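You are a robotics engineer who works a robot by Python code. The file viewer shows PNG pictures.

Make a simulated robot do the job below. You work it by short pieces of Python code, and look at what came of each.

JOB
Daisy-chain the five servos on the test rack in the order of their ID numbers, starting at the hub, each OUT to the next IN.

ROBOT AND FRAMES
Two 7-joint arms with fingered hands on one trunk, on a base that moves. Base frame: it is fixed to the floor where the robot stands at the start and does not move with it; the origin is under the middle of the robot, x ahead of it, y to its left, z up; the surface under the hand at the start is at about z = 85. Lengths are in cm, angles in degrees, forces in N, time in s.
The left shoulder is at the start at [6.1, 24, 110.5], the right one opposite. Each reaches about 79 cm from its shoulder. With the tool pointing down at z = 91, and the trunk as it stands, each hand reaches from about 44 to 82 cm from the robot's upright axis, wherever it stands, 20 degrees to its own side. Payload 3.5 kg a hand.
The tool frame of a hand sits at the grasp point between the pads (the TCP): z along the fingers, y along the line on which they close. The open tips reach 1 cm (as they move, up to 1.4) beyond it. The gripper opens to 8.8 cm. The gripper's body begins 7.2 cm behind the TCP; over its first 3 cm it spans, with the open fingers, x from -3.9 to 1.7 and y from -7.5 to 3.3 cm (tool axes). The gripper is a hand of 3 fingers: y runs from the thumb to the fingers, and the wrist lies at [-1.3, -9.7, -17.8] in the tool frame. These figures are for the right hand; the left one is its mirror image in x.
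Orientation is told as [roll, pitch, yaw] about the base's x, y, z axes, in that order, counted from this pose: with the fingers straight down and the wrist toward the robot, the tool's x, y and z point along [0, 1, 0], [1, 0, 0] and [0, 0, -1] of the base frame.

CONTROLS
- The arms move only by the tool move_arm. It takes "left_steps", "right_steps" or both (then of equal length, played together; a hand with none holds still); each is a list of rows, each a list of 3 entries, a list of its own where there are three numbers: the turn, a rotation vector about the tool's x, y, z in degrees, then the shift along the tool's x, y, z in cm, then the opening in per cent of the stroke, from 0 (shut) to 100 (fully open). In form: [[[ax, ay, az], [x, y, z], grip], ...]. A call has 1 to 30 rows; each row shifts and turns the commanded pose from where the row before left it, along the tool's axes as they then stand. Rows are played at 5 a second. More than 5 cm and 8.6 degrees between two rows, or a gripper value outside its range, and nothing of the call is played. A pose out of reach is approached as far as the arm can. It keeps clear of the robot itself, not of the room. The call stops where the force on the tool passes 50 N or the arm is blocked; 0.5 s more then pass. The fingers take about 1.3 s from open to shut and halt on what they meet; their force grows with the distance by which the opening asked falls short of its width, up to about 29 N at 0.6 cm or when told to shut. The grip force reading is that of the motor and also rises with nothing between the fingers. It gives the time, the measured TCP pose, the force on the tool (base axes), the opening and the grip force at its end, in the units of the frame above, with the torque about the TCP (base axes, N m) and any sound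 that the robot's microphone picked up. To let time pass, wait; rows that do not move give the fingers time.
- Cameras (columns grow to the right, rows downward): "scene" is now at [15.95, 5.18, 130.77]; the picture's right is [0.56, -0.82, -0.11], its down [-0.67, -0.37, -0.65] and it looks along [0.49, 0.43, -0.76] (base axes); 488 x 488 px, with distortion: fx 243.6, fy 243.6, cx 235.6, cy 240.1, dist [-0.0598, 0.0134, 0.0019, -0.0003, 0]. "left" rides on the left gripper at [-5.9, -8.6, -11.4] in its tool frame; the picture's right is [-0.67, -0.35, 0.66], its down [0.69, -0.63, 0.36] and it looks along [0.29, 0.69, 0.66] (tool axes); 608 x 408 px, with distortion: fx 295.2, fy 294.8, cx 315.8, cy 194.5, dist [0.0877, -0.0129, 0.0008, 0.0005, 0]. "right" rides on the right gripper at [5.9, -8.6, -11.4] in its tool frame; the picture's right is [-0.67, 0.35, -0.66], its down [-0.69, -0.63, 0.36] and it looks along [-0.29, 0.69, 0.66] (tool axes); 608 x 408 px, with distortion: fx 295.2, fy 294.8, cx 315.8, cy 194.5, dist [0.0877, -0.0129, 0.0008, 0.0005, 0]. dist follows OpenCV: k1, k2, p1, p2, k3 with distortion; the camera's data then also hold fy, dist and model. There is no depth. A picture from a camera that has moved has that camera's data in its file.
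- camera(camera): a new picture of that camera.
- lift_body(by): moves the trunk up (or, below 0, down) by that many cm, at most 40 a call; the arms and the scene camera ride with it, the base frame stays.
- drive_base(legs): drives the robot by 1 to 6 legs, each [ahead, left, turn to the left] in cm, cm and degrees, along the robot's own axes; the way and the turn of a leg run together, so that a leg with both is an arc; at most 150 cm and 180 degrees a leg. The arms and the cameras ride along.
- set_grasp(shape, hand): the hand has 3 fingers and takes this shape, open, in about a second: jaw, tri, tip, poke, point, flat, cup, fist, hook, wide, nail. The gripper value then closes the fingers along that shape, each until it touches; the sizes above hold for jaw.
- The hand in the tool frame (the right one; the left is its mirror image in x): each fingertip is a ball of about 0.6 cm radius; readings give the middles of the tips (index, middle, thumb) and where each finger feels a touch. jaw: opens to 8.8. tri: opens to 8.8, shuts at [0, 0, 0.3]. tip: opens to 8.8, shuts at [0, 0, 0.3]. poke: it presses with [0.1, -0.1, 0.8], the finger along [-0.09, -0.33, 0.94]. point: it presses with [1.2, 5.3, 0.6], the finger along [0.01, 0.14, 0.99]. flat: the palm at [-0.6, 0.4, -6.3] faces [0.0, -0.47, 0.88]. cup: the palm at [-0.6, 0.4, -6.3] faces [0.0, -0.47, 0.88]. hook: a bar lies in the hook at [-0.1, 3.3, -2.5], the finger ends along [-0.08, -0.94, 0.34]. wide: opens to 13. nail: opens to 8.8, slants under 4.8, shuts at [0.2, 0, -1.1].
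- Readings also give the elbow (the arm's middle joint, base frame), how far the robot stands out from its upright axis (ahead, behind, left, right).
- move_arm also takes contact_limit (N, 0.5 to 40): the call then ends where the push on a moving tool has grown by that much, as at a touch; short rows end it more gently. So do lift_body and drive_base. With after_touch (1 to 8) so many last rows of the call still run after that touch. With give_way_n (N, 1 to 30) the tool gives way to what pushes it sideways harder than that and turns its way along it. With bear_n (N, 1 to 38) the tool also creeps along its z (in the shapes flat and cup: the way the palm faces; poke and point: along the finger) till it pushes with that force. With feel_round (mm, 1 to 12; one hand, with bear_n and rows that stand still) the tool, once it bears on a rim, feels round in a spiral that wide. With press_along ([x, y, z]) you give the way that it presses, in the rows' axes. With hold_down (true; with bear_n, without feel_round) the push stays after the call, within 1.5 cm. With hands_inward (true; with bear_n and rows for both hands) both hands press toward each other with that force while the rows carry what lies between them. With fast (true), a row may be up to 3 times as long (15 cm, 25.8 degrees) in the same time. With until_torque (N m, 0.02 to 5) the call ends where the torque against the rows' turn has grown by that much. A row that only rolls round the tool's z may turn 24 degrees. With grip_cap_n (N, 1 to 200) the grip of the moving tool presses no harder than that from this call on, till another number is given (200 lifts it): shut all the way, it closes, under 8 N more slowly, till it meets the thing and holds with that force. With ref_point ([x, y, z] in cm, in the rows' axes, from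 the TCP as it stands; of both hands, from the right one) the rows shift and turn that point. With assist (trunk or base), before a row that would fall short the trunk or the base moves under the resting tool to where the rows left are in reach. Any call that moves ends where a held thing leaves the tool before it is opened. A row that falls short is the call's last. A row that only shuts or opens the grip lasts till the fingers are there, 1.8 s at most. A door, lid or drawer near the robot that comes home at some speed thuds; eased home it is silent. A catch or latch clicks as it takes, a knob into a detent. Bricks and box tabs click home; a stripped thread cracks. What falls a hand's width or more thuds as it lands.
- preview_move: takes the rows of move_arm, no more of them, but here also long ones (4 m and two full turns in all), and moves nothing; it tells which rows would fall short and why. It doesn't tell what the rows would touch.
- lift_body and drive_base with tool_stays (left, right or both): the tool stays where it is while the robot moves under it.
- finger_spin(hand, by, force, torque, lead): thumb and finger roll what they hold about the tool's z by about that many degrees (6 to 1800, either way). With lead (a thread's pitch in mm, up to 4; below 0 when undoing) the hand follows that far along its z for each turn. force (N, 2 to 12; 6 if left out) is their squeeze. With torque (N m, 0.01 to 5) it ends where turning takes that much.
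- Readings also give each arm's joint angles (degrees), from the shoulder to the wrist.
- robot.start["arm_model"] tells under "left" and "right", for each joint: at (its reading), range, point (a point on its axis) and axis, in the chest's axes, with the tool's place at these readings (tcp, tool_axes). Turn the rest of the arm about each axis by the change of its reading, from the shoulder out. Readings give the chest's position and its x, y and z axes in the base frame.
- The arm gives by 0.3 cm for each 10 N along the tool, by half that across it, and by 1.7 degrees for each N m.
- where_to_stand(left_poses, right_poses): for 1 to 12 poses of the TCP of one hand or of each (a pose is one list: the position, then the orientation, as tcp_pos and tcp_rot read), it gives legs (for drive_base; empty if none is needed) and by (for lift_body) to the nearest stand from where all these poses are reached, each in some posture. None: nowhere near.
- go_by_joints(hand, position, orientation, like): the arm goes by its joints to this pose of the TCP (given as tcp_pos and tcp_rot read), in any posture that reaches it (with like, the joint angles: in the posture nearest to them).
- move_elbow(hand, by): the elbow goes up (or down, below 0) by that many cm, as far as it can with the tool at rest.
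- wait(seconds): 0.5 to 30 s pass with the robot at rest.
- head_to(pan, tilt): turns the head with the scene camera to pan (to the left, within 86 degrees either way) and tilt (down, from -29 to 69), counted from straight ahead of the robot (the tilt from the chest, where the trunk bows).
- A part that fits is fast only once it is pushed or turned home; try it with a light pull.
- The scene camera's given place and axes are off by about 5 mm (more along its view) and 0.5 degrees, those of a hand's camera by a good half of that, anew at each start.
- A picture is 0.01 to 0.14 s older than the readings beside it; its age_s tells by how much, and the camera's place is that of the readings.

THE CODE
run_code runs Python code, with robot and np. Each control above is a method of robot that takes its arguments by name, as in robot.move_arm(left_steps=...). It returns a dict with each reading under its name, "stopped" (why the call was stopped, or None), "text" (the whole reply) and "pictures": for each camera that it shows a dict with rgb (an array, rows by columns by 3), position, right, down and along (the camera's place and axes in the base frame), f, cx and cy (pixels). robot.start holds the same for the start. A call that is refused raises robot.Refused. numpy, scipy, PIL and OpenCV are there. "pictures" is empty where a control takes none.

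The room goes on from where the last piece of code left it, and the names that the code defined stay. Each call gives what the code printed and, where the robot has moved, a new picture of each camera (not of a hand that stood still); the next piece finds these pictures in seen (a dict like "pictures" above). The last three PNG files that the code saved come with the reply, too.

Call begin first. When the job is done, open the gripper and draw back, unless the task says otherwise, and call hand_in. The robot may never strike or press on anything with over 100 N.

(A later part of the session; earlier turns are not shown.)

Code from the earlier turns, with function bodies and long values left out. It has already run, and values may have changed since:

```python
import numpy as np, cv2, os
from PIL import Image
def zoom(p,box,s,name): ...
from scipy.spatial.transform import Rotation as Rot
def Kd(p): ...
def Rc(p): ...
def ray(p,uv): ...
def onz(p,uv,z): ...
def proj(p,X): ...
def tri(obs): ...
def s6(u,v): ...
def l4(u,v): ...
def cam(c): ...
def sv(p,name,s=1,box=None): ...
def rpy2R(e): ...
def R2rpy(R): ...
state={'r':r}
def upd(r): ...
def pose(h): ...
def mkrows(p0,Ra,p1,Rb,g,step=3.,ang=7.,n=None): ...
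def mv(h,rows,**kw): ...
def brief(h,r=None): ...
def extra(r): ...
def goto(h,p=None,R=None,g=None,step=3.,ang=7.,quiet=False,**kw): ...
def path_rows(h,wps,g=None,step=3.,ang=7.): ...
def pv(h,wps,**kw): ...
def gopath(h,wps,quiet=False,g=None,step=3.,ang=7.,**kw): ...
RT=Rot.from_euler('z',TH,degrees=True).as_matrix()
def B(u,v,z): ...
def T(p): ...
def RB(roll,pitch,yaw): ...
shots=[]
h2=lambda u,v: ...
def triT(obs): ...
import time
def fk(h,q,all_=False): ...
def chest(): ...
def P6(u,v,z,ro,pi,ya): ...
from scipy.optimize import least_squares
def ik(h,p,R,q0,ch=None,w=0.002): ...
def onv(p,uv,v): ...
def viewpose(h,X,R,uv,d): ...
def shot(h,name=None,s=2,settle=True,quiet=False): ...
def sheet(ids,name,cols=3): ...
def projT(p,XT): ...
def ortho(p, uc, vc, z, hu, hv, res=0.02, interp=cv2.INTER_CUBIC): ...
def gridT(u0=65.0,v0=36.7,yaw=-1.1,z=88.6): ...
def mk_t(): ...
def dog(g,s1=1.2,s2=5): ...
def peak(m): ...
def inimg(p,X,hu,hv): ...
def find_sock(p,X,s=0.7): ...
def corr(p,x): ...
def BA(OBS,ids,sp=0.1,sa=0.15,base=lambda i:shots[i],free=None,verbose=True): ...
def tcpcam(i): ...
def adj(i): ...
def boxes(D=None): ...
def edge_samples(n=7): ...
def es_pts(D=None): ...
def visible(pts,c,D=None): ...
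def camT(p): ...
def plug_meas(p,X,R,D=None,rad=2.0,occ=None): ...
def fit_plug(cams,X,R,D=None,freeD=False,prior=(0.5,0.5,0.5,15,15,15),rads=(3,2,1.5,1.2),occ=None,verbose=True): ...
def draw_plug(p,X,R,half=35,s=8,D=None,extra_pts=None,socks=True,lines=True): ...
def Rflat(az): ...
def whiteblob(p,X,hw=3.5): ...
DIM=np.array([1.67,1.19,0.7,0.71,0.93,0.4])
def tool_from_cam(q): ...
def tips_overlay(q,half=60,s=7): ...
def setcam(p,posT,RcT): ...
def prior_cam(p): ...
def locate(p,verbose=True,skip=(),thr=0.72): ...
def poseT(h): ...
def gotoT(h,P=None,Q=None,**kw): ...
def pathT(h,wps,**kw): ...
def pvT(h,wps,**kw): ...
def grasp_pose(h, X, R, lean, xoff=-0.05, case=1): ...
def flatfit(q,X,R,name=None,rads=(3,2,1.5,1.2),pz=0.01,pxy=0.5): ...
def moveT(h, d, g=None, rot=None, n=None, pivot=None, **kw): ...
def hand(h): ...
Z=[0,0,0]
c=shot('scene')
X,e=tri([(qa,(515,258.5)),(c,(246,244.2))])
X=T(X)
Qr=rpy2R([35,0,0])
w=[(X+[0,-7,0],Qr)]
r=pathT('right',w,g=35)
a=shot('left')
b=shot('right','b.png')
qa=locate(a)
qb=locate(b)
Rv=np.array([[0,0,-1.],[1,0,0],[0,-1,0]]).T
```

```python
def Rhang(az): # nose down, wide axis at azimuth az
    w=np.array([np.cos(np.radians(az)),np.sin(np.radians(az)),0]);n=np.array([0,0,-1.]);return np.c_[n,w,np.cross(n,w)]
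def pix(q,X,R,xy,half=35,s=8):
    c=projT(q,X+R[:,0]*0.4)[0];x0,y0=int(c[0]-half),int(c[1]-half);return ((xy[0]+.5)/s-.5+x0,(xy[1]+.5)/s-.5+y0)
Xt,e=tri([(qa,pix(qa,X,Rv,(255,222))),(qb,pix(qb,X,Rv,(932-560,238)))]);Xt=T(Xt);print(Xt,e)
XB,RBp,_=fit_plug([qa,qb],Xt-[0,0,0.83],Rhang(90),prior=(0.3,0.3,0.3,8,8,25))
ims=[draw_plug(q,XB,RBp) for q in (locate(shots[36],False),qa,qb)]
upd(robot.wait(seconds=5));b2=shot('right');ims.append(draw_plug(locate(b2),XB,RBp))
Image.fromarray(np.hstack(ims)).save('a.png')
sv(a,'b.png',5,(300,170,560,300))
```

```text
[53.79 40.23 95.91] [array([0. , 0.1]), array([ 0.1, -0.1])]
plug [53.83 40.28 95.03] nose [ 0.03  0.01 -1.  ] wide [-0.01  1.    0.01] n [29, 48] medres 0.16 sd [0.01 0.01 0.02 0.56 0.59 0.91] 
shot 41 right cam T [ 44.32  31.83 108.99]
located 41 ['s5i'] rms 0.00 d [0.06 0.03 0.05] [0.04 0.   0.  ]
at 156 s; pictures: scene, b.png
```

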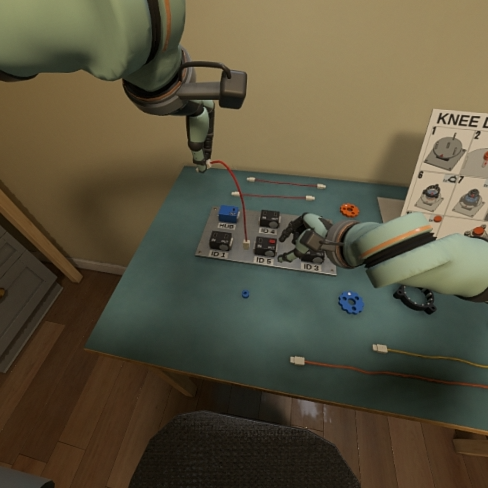

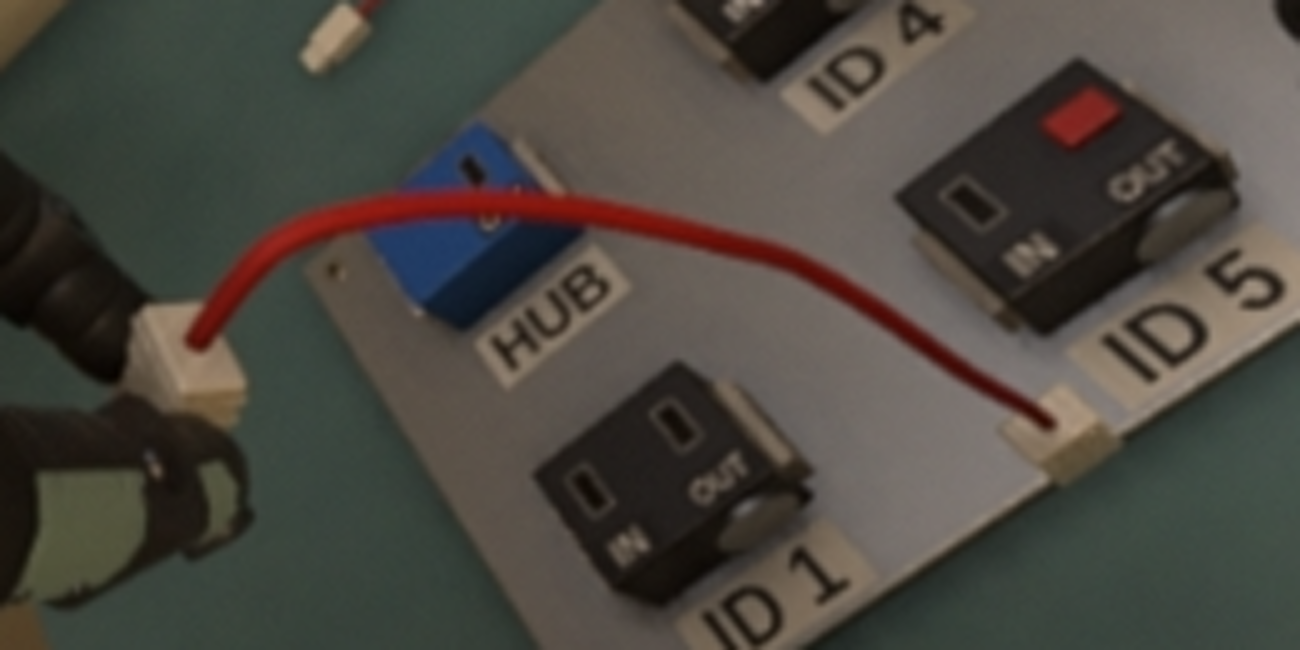

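View /workdir/runs/start0/a.png

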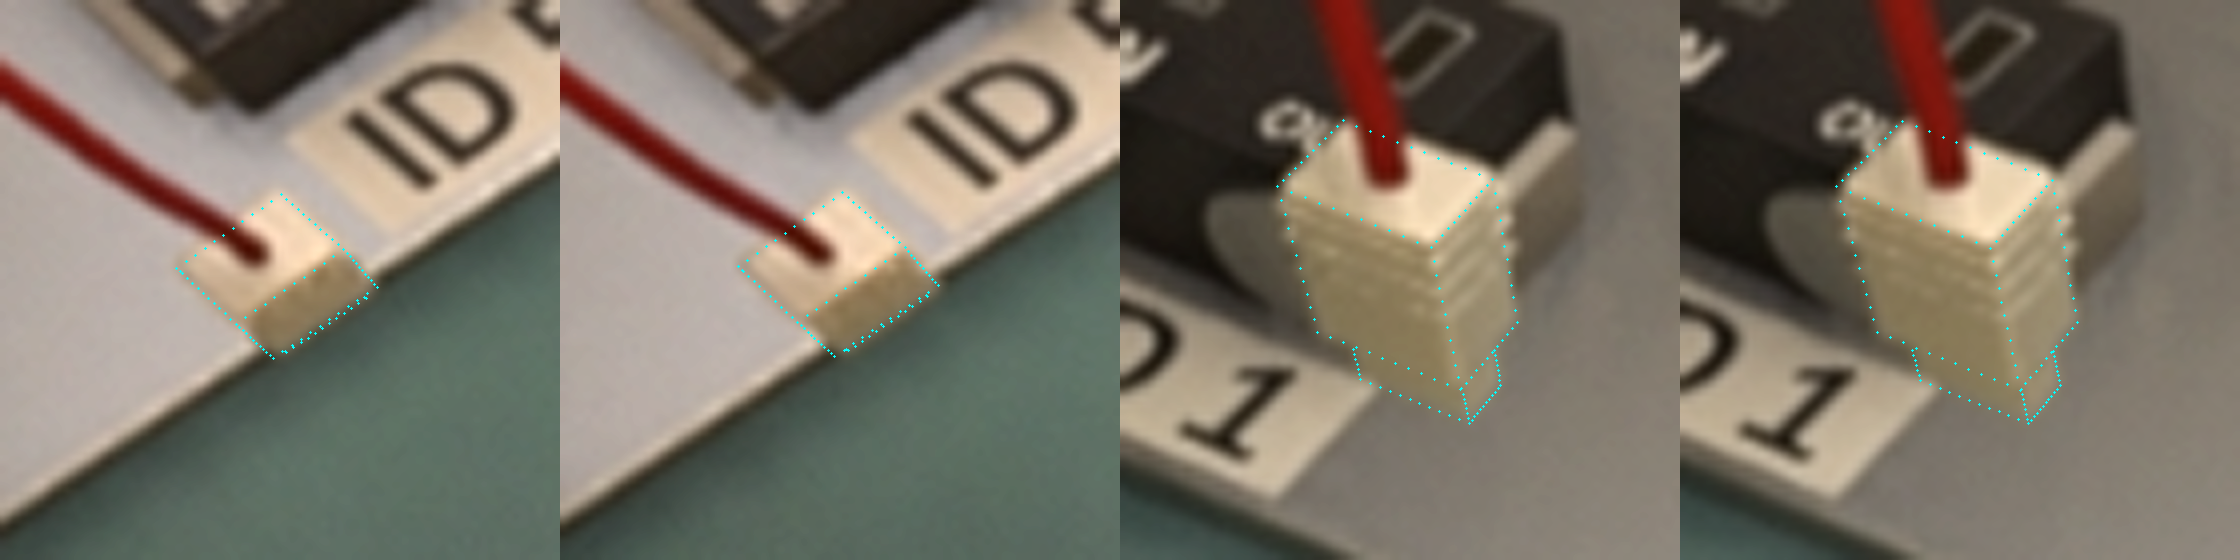

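```python
def air_grasp(h,X,R,lean=30,xoff=-0.05,yawpref=0):
    n=R[:,0];w=R[:,1].copy()
    if w@np.array([np.cos(np.radians(yawpref)),np.sin(np.radians(yawpref)),0])<0: w=-w
    left=np.cross(w,n)   # tool x at zero lean
    a=np.radians(lean)*(1 if h=='right' else -1)
    z=n*np.cos(a)+left*np.sin(a);x=np.cross(w,z);Q=np.c_[x,w,z]
    return X+n*xoff-Q@np.array([0,0,0.32]),Q,left*(1 if h=='right' else -1)  # last: approach direction
Pg,Qg,ap=air_grasp('right',XB,RBp,yawpref=90);print(Pg,R2rpy(Qg),ap)
w=[((58,32,97),(32,0,40)),(Pg-ap*5,Qg)]
print(pvT('right',w+[(Pg,Qg)]))
print(ik('right',RT@Pg,RT@Qg,state['r']['right_joint angles']))
```

```text
[53.98 40.28 95.37] [28.34 -0.68 90.4 ] [-1.   -0.01 -0.03]
['every row is in reach']
(array([  72.3 ,   14.72,  -29.09,   72.58,  130.75, -119.99,   21.67]), np.float64(0.003234773521292196), array([44.37, 11.98, 99.63]))
at 156 s; pictures: scene
```

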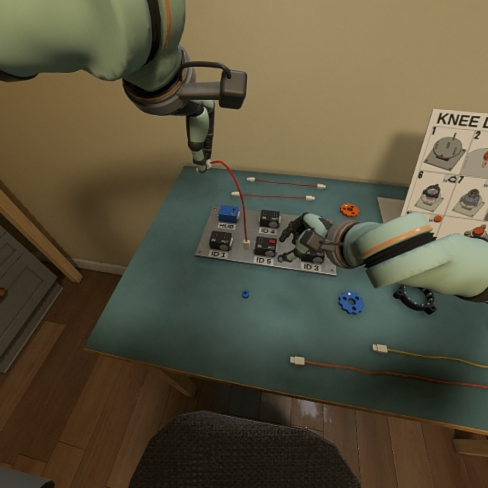

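```python
import glob
def save(im,name):
    if os.path.exists(name): os.remove(name)
    Image.fromarray(im).save(name)
_n=[0]
def out(im):
    _n[0]+=1;name=f'p{_n[0]:04d}.png';Image.fromarray(im).save(name);return name
def crop(p,box=None,s=2):
    im=p['rgb']
    if box is not None: x0,y0,x1,y1=[int(b) for b in box]; im=im[max(y0,0):y1,max(x0,0):x1]
    return cv2.resize(im,None,fx=s,fy=s,interpolation=cv2.INTER_CUBIC)
r=pathT('right',w+[(Pg-ap*3,Qg)],step=2,ang=6);print(r['right_joint angles'],T(r['right_elbow']))
a=shot('left');b=shot('right');qa2=locate(a);qb2=locate(b)
XB,RBp,_=fit_plug([qa2,qb2,qb],XB,RBp,prior=(0.3,0.3,0.3,8,8,15))
out(np.hstack([draw_plug(q,XB,RBp) for q in (qa2,qb2,qb)]))
```

```text
right pos [38.51, 58.51, 95.48] rot [28.1, -0.9, 111.8] F [-0.3, 0.7, -0.5] M [-0.01, 0.02, 0.0] op 2.95 gf 0.2 stop None ['left_touch: [[-0.08, 0.54, 0.49], -, [0.0, -0.57, 0.31]]', "right joints allow a turn about the tool's z of: [100.0, -30.0]"]
[84.8, 24.3, -51.8, 63.2, 143.6, -100.7, 3.2] [ 46.78  10.11 106.44]
shot 42 left cam T [ 45.33  40.46 123.59]
shot 43 right cam T [ 57.48  31.59 108.2 ]
located 42 ['s2i', 's2o', 's3i'] rms 0.02 d [ 0.05  0.05 -0.02] [ 0.03 -0.03  0.04]
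located 43 ['hubo', 's5i'] rms 0.01 d [-0.08  0.14 -0.03] [ 0.06 -0.06 -0.03]
plug [53.82 40.3  95.01] nose [ 0.03 -0.01 -1.  ] wide [ 0.04  1.   -0.01] n [30, 40, 46] medres 0.22 sd [0.   0.01 0.01 0.4  0.3  0.58]
at 161 s; pictures: scene, right, p0001.png
```

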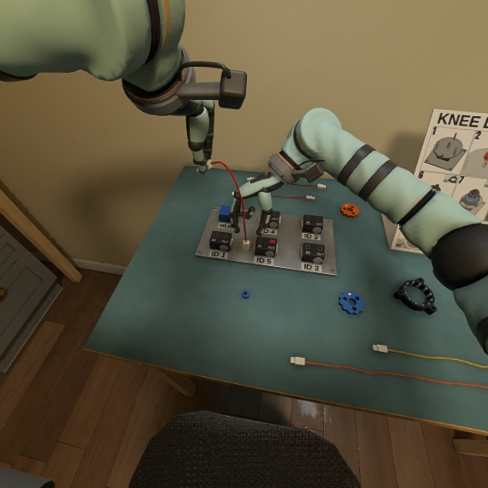

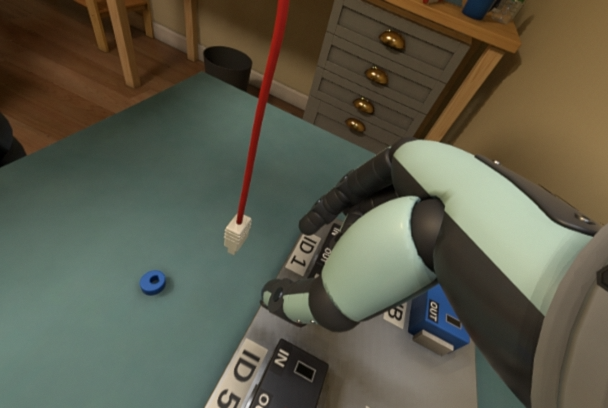

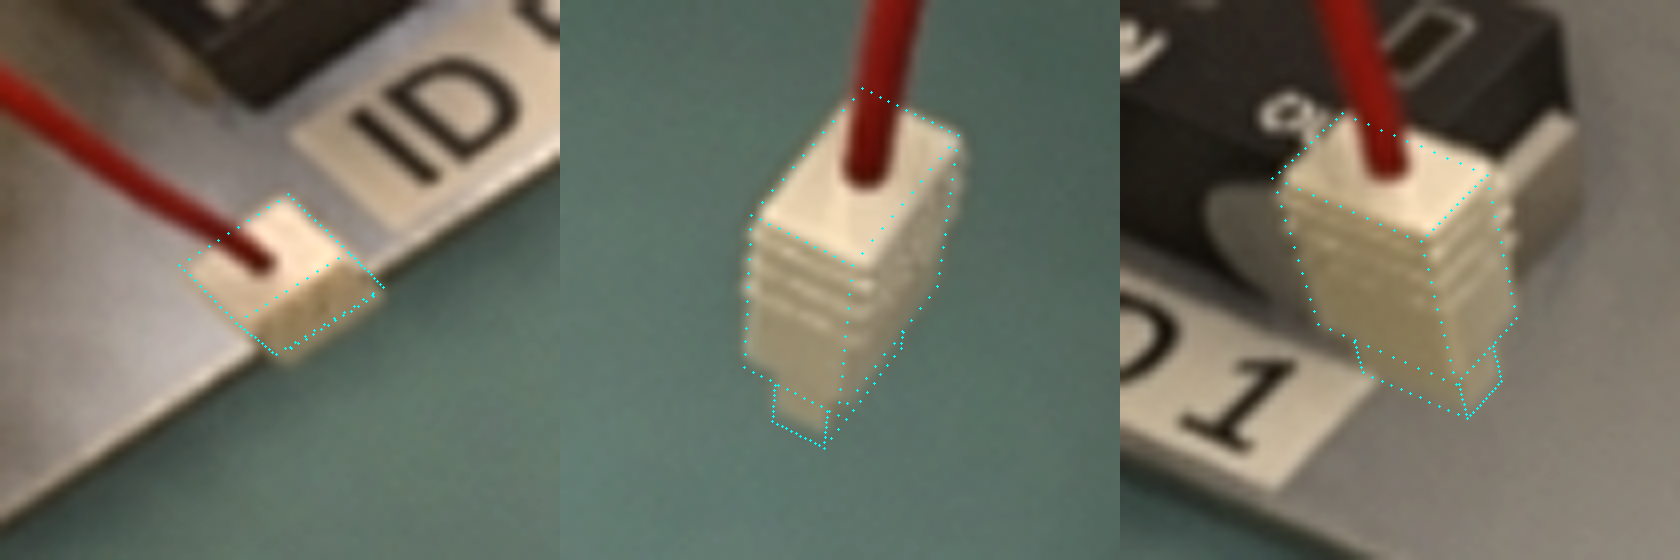

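```python
def in_tool(q,X,R):
    P,Q=tool_from_cam(q);return Q.T@(X-P),Q.T@R
def tipocc(q_hand):
    # occlusion by the two fingers of a hand, as capsules in its tool frame
    P,Q=tool_from_cam(q_hand) if isinstance(q_hand,dict) else q_hand[:2]
    tips=np.array(q_hand['rd'][q_hand['h']+'_fingertips']) if isinstance(q_hand,dict) else q_hand[2]
    balls=[]
    for t,dv in((tips[0],np.array([0,0.55,-0.83])),(tips[2],np.array([0,-0.55,-0.83]))):
        for k,rr in((0,0.68),(0.5,0.72),(1,0.78),(1.6,0.8),(2.3,0.85),(3,0.9)): balls.append((P+Q@(t+dv*k),rr))
    def occ(p,W):
        c=camT(p);d=W-c;Ld=np.linalg.norm(d,axis=1);d=d/Ld[:,None];o=np.zeros(len(W),bool)
        for b,rr in balls:
            t=np.clip(d@(b-c),0,Ld);o|=np.linalg.norm(c+d*t[:,None]-b,axis=1)<rr
        return o
    return occ
Pg,Qg,ap=air_grasp('right',XB,RBp,yawpref=90);Pc,Qc=tool_from_cam(qb2)
r=moveT('right',Pg-Pc,n=4,rot=np.degrees(Rot.from_matrix(Qg@Qc.T).as_rotvec()));hand('right')
b=shot('right');qb3=locate(b)
print(in_tool(qb3,XB,RBp))
X2,R2,_=fit_plug([qb3],XB,RBp,prior=(0.1,0.1,0.03,2,2,5),occ=tipocc(qb3))
print(in_tool(qb3,X2,R2))
out(np.hstack([draw_plug(qb3,XB,RBp,half=55),draw_plug(qb3,X2,R2,half=55)]))
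```

```text
right T [53.82 40.13 95.14] rpy [27.8  0.5 88. ] F [-0.76 -0.02  0.2 ] M [-0.01  0.   -0.02] op 2.95 gf 0.1 tips [[-0.02, 2.15, 0.35], [0.08, -2.18, 0.28]] stop None ['left_touch: [[-0.07, 0.62, 0.43], -, [-0.06, -0.59, 0.28]]']
shot 44 right cam T [ 53.64  31.74 108.06]
located 44 ['s5i'] rms 0.00 d [0.   0.09 0.03] [ 0.03  0.01 -0.01]
(array([-0.09,  0.  ,  0.2 ]), array([[-0.5 , -0.  , -0.87],
       [-0.  ,  1.  , -0.  ],
       [ 0.87, -0.  , -0.5 ]]))
plug [53.8  39.33 96.6 ] nose [ 0.   -0.01 -1.  ] wide [-0.02  1.   -0.01] n [36] medres 0.10 sd [0.01 0.05 0.09 0.44 0.64 0.88] 
(array([ 0.63, -0.98, -1.21]), array([[-0.47,  0.05, -0.88],
       [-0.  ,  1.  ,  0.06],
       [ 0.88,  0.03, -0.47]]))
at 163 s; pictures: scene, right, p0002.png
```

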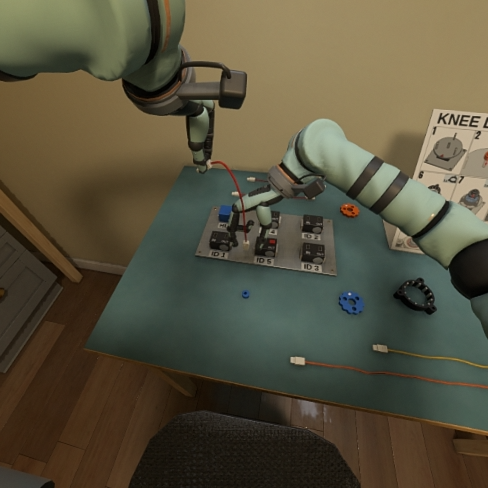

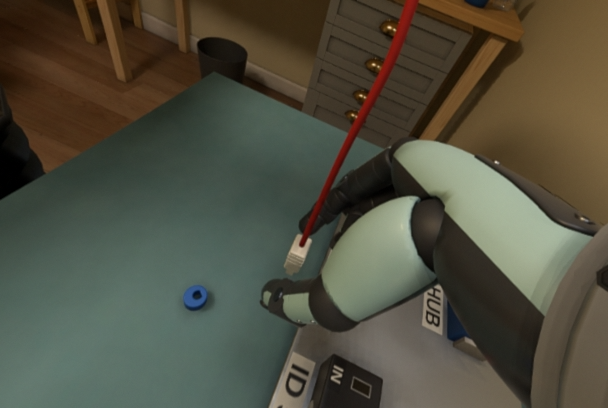

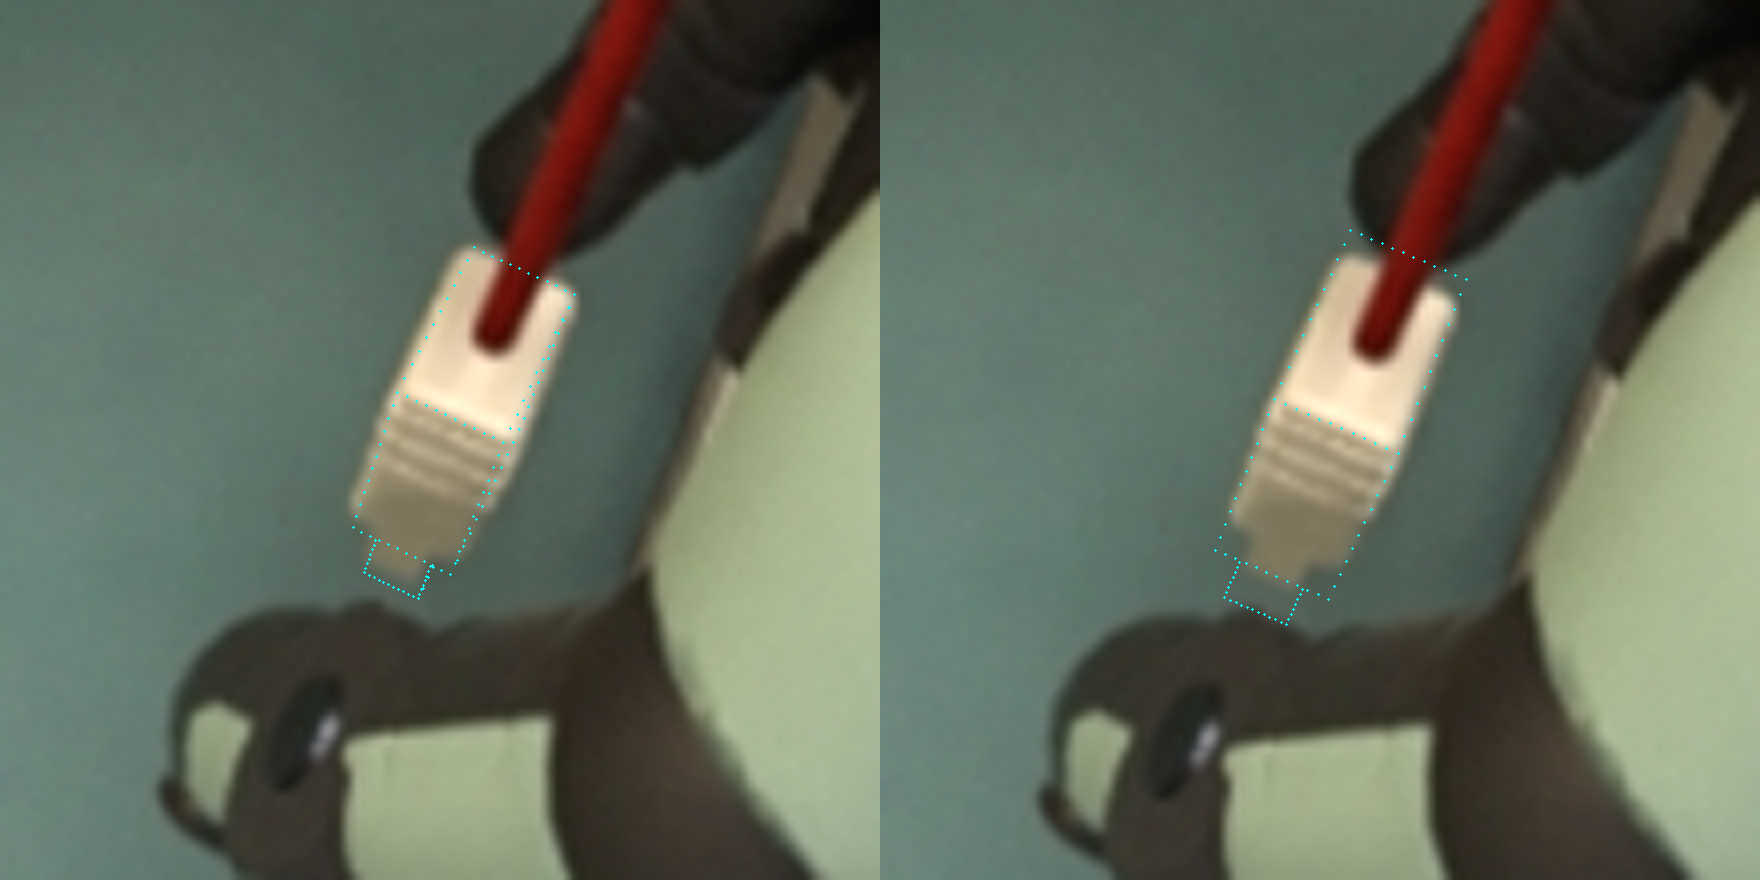

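```python
def edge_samples():
    out=[]
    for b in (0,1):
        for ax in range(3):
            o=[a for a in range(3) if a!=ax]
            for s0 in(0,1):
                for s1 in(0,1):
                    if b==1 and ax!=0 and s0==0: continue
                    ts=np.linspace(0.25,0.75,{0:4,1:5,2:3}[ax]) if (b or ax) else np.linspace(0.58,0.88,5)
                    for t in ts:
                        f=np.zeros(3);f[ax]=t;f[o[0]]=s0;f[o[1]]=s1;out.append((b,ax,f))
    return out
ES=edge_samples();ESb=np.array([e[0] for e in ES]);ESa=np.array([e[1] for e in ES]);ESf=np.array([e[2] for e in ES])
def fit_plug(cams,X,R,D=None,freeD=False,prior=(0.5,0.5,0.5,15,15,15),rads=(3,2,1.5,1.2),occ=None,verbose=True):
    D=(DIM if D is None else D).copy();X0=np.array(X,float);R0_=R.copy();x=np.zeros(12);D0=D.copy()
    def un(x): return X0+x[:3],Rot.from_rotvec(np.radians(x[3:6])).as_matrix()@R0_,D0+(x[6:] if freeD else 0)
    for rad in rads:
        X,R,D=un(x);M=[plug_meas(p,X,R,D,rad,occ[k] if isinstance(occ,list) else occ) for k,p in enumerate(cams)]
        def f(x):
            X,R,D=un(x);W=es_pts(D)@R.T+X;res=[]
            for p,m in zip(cams,M):
                if not m: continue
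                uv=projT(p,W[[a[0] for a in m]]);e=((uv-np.array([a[1] for a in m]))*np.array([a[2] for a in m])).sum(1)
                c=0.3*rad;e=np.sign(e)*c*np.sqrt(np.log1p((e/c)**2))
                res.append(e*np.array([a[3] for a in m])/0.45)
            res.append(x[:6]/np.array(prior));res.append(x[6:]/0.2);return np.concatenate(res)
        s=least_squares(f,x);x=s.x
    X,R,D=un(x)
    if verbose:
        r_=s.fun[:-12]*0.45;sd=np.sqrt(np.diag(np.linalg.inv(s.jac.T@s.jac)))[:6]
        print('plug',X,'nose',R[:,0],'wide',R[:,1],'n',[len(m) for m in M],'medres %.2f'%np.median(abs(r_)),'sd',sd,D if freeD else '')
    return X,R,D
X2,R2,D2=fit_plug([qa,qb,qa2,qb2,qb3],XB,RBp,prior=(0.2,0.2,0.2,3,3,5),freeD=True)
X2,R2,_=fit_plug([qb3],XB,RBp,prior=(0.1,0.05,0.03,2,2,5),occ=tipocc(qb3))
print(in_tool(qb3,X2,R2))
Pg,Qg,ap=air_grasp('right',X2,RBp,yawpref=90);Pc,Qc=tool_from_cam(qb3);print(Pg-Pc)
r=moveT('right',Pg-Pc,n=2,g=22);hand('right')
b=shot('right');qb4=locate(b);X3,R3,_=fit_plug([qb4],X2,RBp,prior=(0.1,0.05,0.03,2,2,5),occ=tipocc(qb4));print(in_tool(qb4,X3,R3)[0])
out(np.hstack([draw_plug(qb3,X2,R2,half=45),draw_plug(qb4,X3,R3,half=45)]))
```

```text
plug [53.83 40.29 95.06] nose [ 0.01 -0.   -1.  ] wide [ 0.  1. -0.] n [28, 42, 26, 45, 35] medres 0.17 sd [0.   0.01 0.02 0.53 0.36 0.79] [1.62 1.16 0.76 0.63 0.9  0.41]
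plug [53.8  40.29 95.01] nose [ 0.06 -0.03 -1.  ] wide [ 0.11  0.99 -0.03] n [32] medres 0.25 sd [0.01 0.03 0.03 1.25 0.81 0.93] 
(array([-0.07, -0.01,  0.2 ]), array([[-0.52, -0.08, -0.85],
       [-0.02,  1.  , -0.08],
       [ 0.85, -0.02, -0.52]]))
[ 0.12 -0.02  0.12]
right T [54.04 40.17 95.23] rpy [27.9  0.4 88. ] F [-0.15 -0.37  0.3 ] M [-0.   -0.01  0.02] op 1.81 gf 5.2 tips [[0.21, 0.88, 0.16], [-0.05, -1.14, 0.16]] stop None ['left_touch: [[-0.11, 0.64, 0.36], -, [-0.11, -0.64, 0.26]]', 'right_touch: [[0.03, 0.46, 0.15], -, [0.16, -0.7, 0.13]]']
shot 45 right cam T [ 53.83  31.57 108.2 ]
located 45 ['s5i'] rms 0.00 d [-0.08  0.12  0.02] [ 0.04 -0.01  0.  ]
plug [53.75 40.29 95.02] nose [ 0.06 -0.01 -1.  ] wide [ 0.03  1.   -0.01] n [13] medres 0.12 sd [0.01 0.05 0.03 1.97 0.85 1.83] 
[0.03 0.05 0.38]
at 164 s; pictures: scene, right, p0003.png
```

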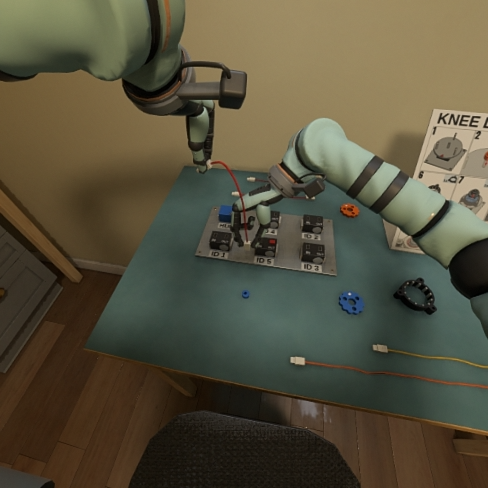

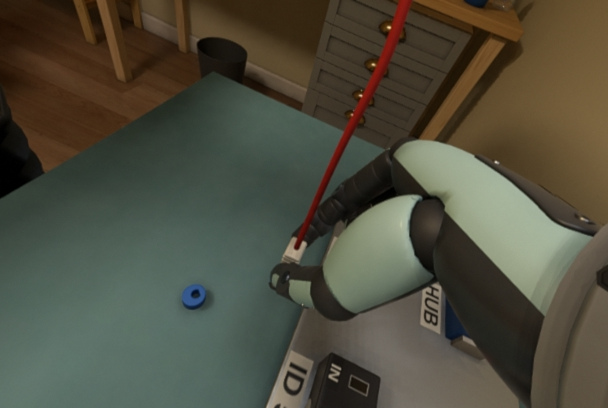

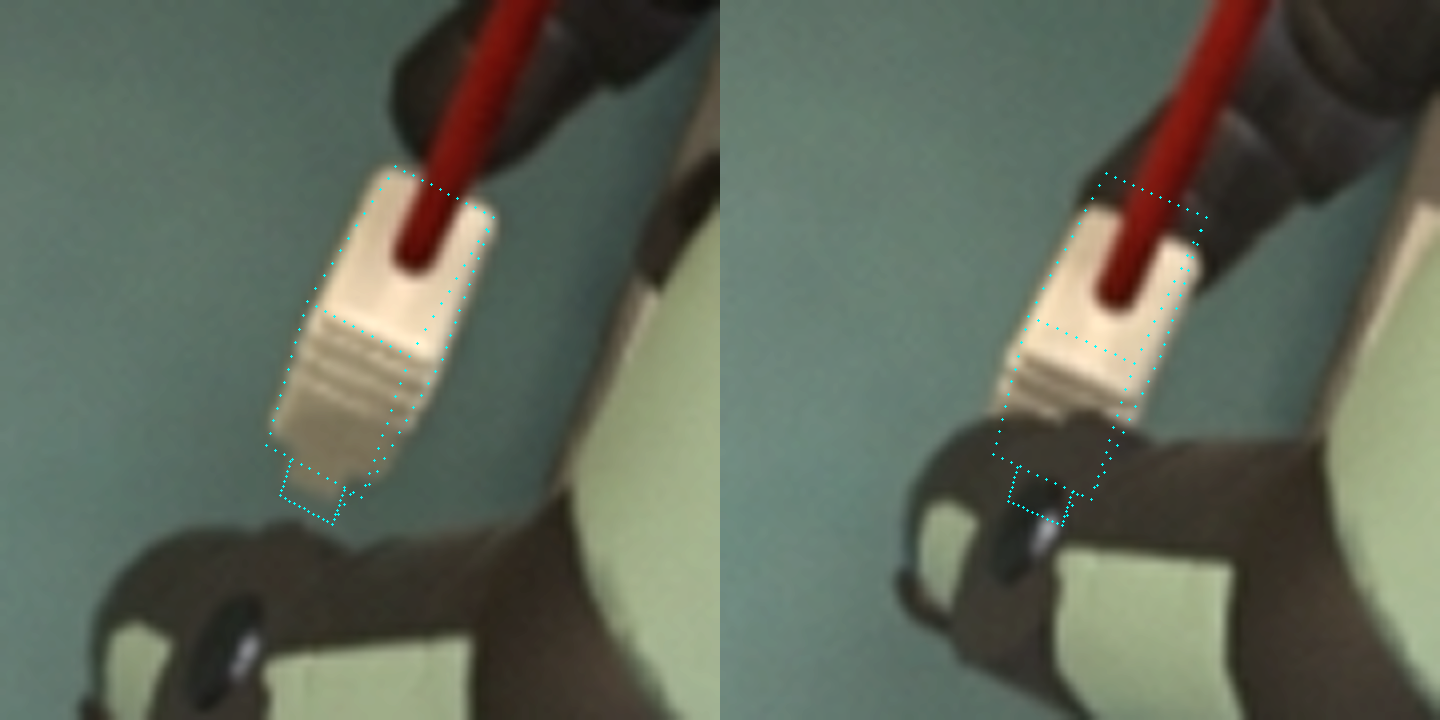

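```python
r=mv('right',[[Z,Z,0]]*5,grip_cap_n=200);hand('right')
r=upd(robot.wait(seconds=1.5));hand('right')
b=shot('right');hand('right');qb5=locate(b)
out(np.hstack([draw_plug(qb4,X3,R3,half=45,lines=False),draw_plug(qb5,X3,R3,half=45,lines=False)]))
```

```text
right T [54.05 40.16 95.22] rpy [27.9  0.4 88. ] F [ 0.34 -0.24 -0.7 ] M [ 0.01 -0.02  0.  ] op 1.06 gf 12.9 tips [[0.28, 0.86, 0.19], [0.04, -0.94, 0.1]] stop None ['left_mean force: [0.06, 0.01, -0.05]', 'left_touch: [[-0.07, 0.65, 0.47], -, [-0.05, -0.62, 0.28]]', 'right_mean force: [0.27, 0.02, -0.18]', 'right_touch: [[0.12, 0.59, 0.31], -, [0.05, -0.65, 0.2]]']
right T [54.05 40.16 95.22] rpy [27.9  0.4 88. ] F [ 0.3  -0.87  0.2 ] M [ 0.01 -0.   -0.02] op 1.08 gf 13.2 tips [[0.23, 0.8, 0.25], [0.1, -1.02, 0.22]] stop None ['left_mean force: [-0.24, -0.03, -0.1]', 'left_touch: [[-0.08, 0.56, 0.4], -, [-0.11, -0.62, 0.24]]', 'right_mean force: [0.0, 0.21, 0.16]', 'right_touch: [[0.21, 0.44, 0.29], -, [0.2, -0.7, 0.22]]']
shot 46 right cam T [ 53.83  31.57 108.2 ]
right T [54.05 40.16 95.22] rpy [27.9  0.4 88. ] F [-0.56  0.22 -0.8 ] M [-0.    0.02  0.04] op 1.08 gf 13.5 tips [[0.23, 0.8, 0.25], [0.1, -1.02, 0.22]] stop None ['left_mean force: [-0.06, 0.25, -0.46]', 'left_touch: [[-0.15, 0.57, 0.38], -, [-0.15, -0.57, 0.31]]', 'right_mean force: [-0.44, -0.47, -0.2]', 'right_touch: [[0.19, 0.46, 0.34], -, [0.14, -0.69, 0.15]]']
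located 46 ['s5i'] rms 0.00 d [-0.08  0.12  0.02] [ 0.04 -0.01  0.  ]
at 170 s; pictures: scene, right, p0004.png
```

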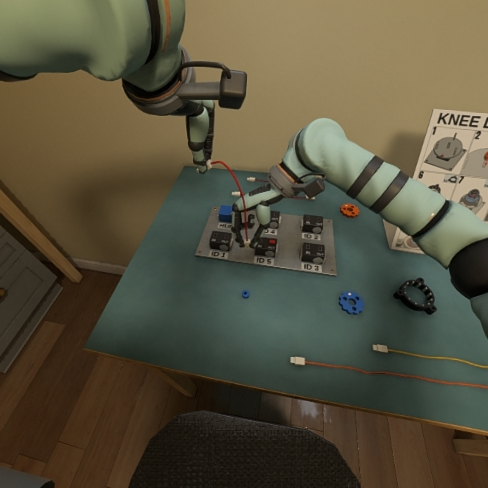

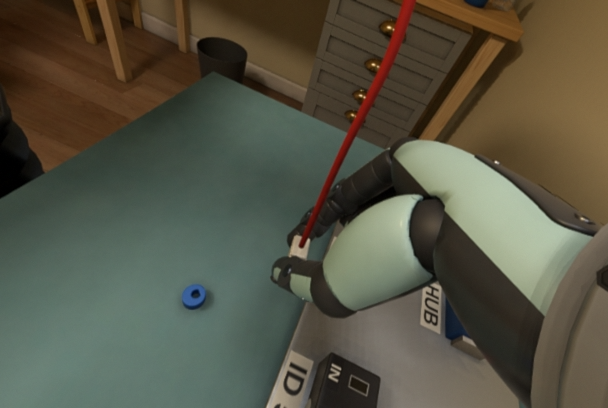

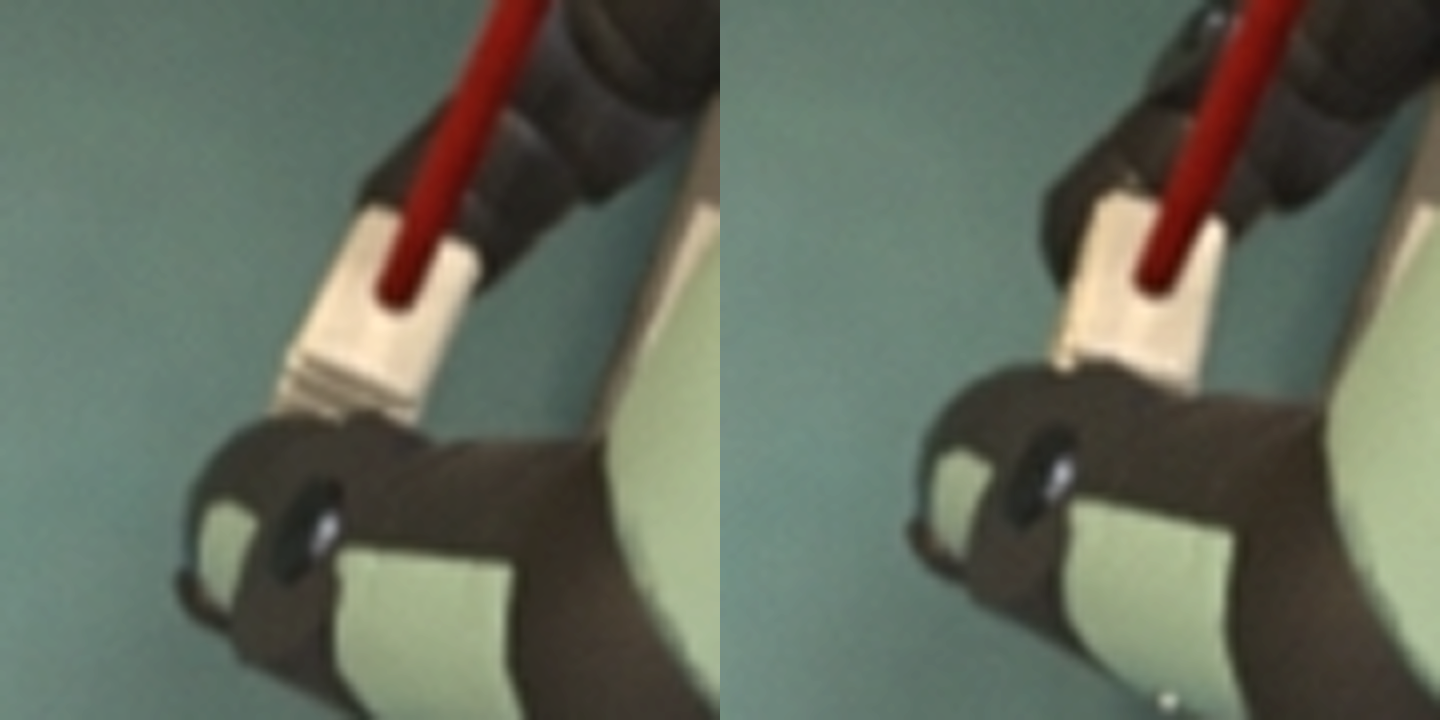

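```python
r=mv('right',[[Z,Z,32]]*5);hand('right')
upd(robot.wait(seconds=1.5))
b=shot('right');a=shot('left');qb6=locate(b);qa6=locate(a)
X4,R4,_=fit_plug([qb6],XB,RBp,prior=(0.15,0.15,0.03,3,3,15),occ=tipocc(qb6));print(in_tool(qb6,X4,R4))
out(np.hstack([draw_plug(qb6,X4,R4,half=45),draw_plug(qa6,X4,R4,half=45)]))
```

```text
right T [54.05 40.16 95.22] rpy [27.9  0.4 88. ] F [-0.19  0.07 -0.6 ] M [-0.03 -0.06 -0.02] op 3.01 gf 0.1 tips [[0.01, 2.06, 0.33], [0.03, -1.99, 0.23]] stop None ['left_mean force: [-0.13, -0.05, 0.03]', 'left_touch: [[-0.08, 0.57, 0.4], -, [0.0, -0.65, 0.3]]', 'right_mean force: [-0.32, 0.01, -0.01]']
shot 47 right cam T [ 53.83  31.57 108.2 ]
shot 48 left cam T [ 45.35  40.47 123.58]
located 47 ['s5i'] rms 0.00 d [-0.08  0.12  0.02] [ 0.04 -0.01  0.  ]
located 48 ['s5i'] rms 0.00 d [0.07 0.01 0.03] [ 0.03 -0.04 -0.01]
plug [53.93 40.27 95.01] nose [-0.   -0.04 -1.  ] wide [ 0.08  1.   -0.04] n [25] medres 0.17 sd [0.01 0.03 0.03 1.17 0.96 1.41] 
(array([-0.12,  0.03,  0.3 ]), array([[-0.47, -0.05, -0.88],
       [-0.04,  1.  , -0.04],
       [ 0.88,  0.01, -0.47]]))
at 175 s; pictures: scene, right, p0005.png
```

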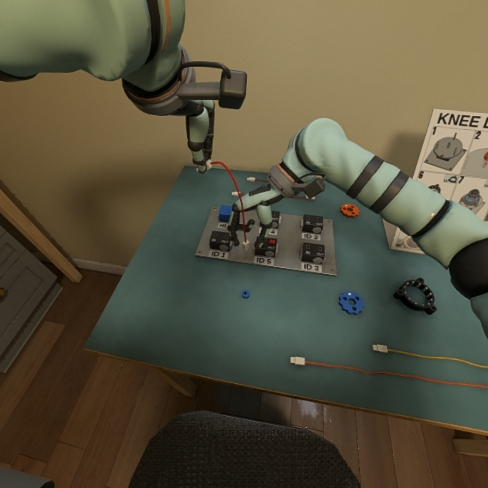

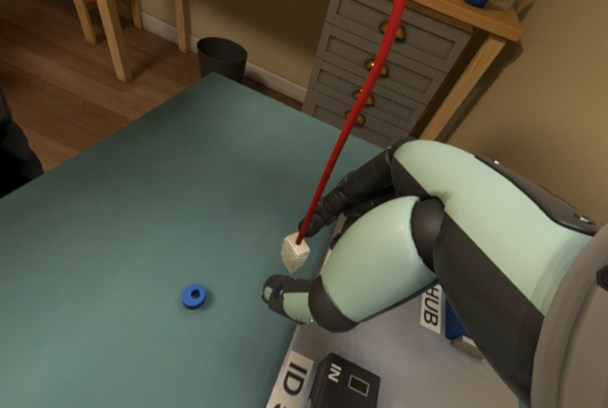

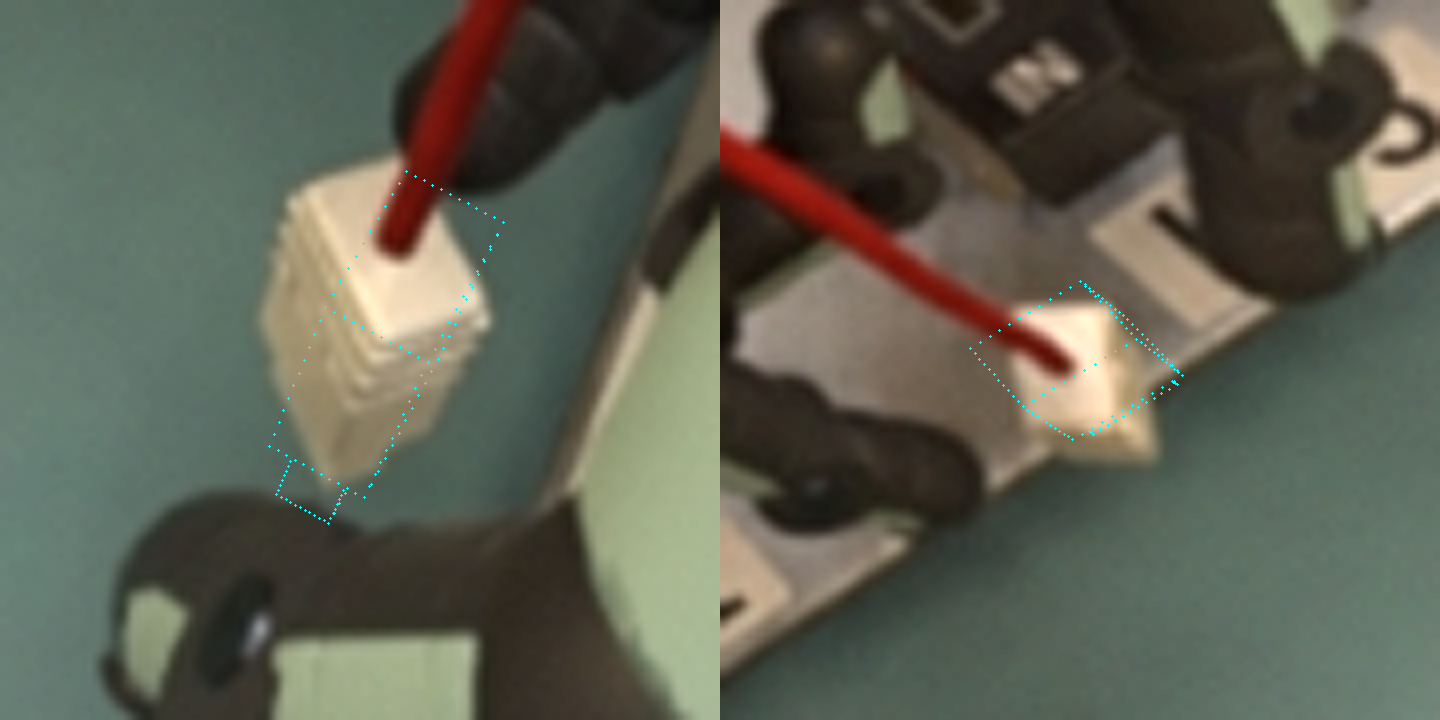

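```python
def grad_img(p):
    if '_g' not in shots[p['i']]:
        im=np.sqrt(p['rgb'].astype(np.float32))*16
        shots[p['i']]['_g']=(cv2.Sobel(im,cv2.CV_32F,1,0,ksize=3)/8,cv2.Sobel(im,cv2.CV_32F,0,1,ksize=3)/8)
    return shots[p['i']]['_g']
def score(cams,X,R,occ=None):
    pts=es_pts();W=pts@R.T+X;tot=0
    for k,p in enumerate(cams):
        vis=visible(pts,R.T@(camT(p)-X));o=occ[k] if isinstance(occ,list) else occ
        if o is not None: vis&=~o(p,W)
        if not vis.any(): continue
        uv=projT(p,W[vis]);t=projT(p,W[vis]+0.02*R.T[ESa[vis]])-uv;t/=np.linalg.norm(t,axis=1)[:,None]
        gx,gy=grad_img(p);mx=uv[:,0:1].astype(np.float32);my=uv[:,1:2].astype(np.float32)
        ax=cv2.remap(gx,mx,my,cv2.INTER_LINEAR)[:,0];ay=cv2.remap(gy,mx,my,cv2.INTER_LINEAR)[:,0]
        gn=np.linalg.norm(-ax*t[:,1:2]+ay*t[:,0:1],axis=1);gt=np.linalg.norm(ax*t[:,0:1]+ay*t[:,1:2],axis=1)
        tot+=np.sqrt(np.clip(gn-gt,0,40)).sum()/max(vis.sum(),25)
    return tot
def search_hang(cams,X,occ=None,dxy=0.3,step=0.1,dz=(0,),azs=range(0,180,10),tilt=None):
    best=[]
    for az in azs:
        R=Rhang(az)
        if tilt is not None: R=tilt@R
        for du in np.arange(-dxy,dxy+1e-6,step):
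            for dv in np.arange(-dxy,dxy+1e-6,step):
                for z in dz: best.append((score(cams,X+[du,dv,z],R,occ),az,du,dv,z))
    best.sort(reverse=True);s,az,du,dv,z=best[0]
    alt=[b for b in best if abs((b[1]-az+90)%180-90)>25]
    print('search',np.round(best[0],2),'alt',np.round(alt[0],2) if alt else None)
    R=Rhang(az);return X+[du,dv,z],(R if tilt is None else tilt@R)
t0=time.time()
oc=tipocc(qb6)
X4,R4=search_hang([qb6,qa6],XB,occ=oc,dxy=0.2);print(time.time()-t0)
X4,R4,_=fit_plug([qb6,qa6],X4,R4,prior=(0.15,0.15,0.05,3,3,10),occ=oc,rads=(2,1.5,1.2))
out(np.hstack([draw_plug(qb6,X4,R4,half=45),draw_plug(qa6,X4,R4,half=45)]))
```

```text
search [  6.2 140.   -0.1   0.1   0. ] alt [ 4.27 50.    0.2   0.1   0.  ]
1.0065720081329346
plug [53.75 40.39 94.97] nose [ 0.02  0.02 -1.  ] wide [-0.76  0.65 -0.  ] n [42, 37] medres 0.12 sd [0.01 0.01 0.02 0.44 0.37 1.08]
at 175 s; pictures: p0006.png
```

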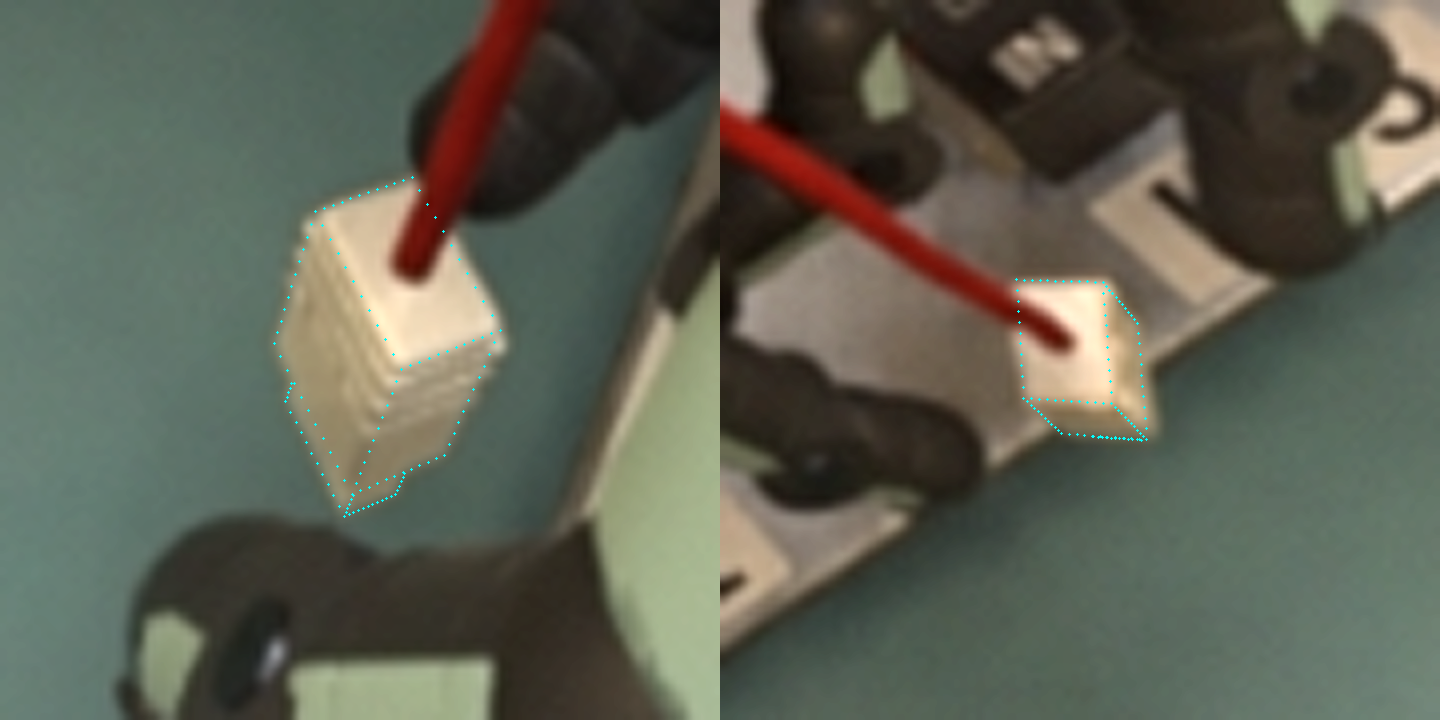

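```python
DIM=np.array([1.64,1.19,0.76,0.68,0.92,0.42])
r=moveT('right',[4,0,0],n=3)
r=pathT('right',[((60,30,97),(30,0,45)),((58,26,97),(30,0,0))],step=2,ang=6)
r=pathT('left',[((64,46,112.5),(0,0,0))],step=1,ang=3)
Xp=X4+[10,-0.3,0.3]
Pg,Qg,ap=air_grasp('right',Xp,R4,yawpref=-40);print(Pg,R2rpy(Qg),ap)
print(pvT('right',[(Pg-ap*5,Qg),(Pg,Qg)]),ik('right',RT@Pg,RT@Qg,state['r']['right_joint angles']))
```

```text
right pos [44.38, 45.52, 97.11] rot [30.1, -0.1, 21.4] F [-0.1, 0.2, -0.4] M [0.03, -0.02, 0.02] op 3.04 gf 0.0 stop None ['left_touch: [[-0.09, 0.59, 0.28], -, [-0.1, -0.59, 0.35]]', "right joints allow a turn about the tool's z of: [50.0, -40.0]"]
left pos [42.56, 66.27, 112.2] rot [-0.2, 0.0, 21.5] F [0.7, -0.5, -0.7] M [0.02, -0.01, -0.02] op 0.28 gf 5.2 stop None ['left_touch: [[-0.18, 0.54, 0.41], -, [-0.09, -0.6, 0.28]]', "left joints allow a turn about the tool's z of: [110.0, -80.0]"]
[63.64 39.96 95.59] [ 31.48  -0.19 -40.72] [0.65 0.76 0.03]
['every row is in reach'] (array([  75.26,   17.25,  -51.63,   98.41,   67.14, -133.95,  170.  ]), np.float64(0.003959006959407254), array([ 44.83,  11.71, 100.63]))
at 185 s; pictures: scene, right, left
```

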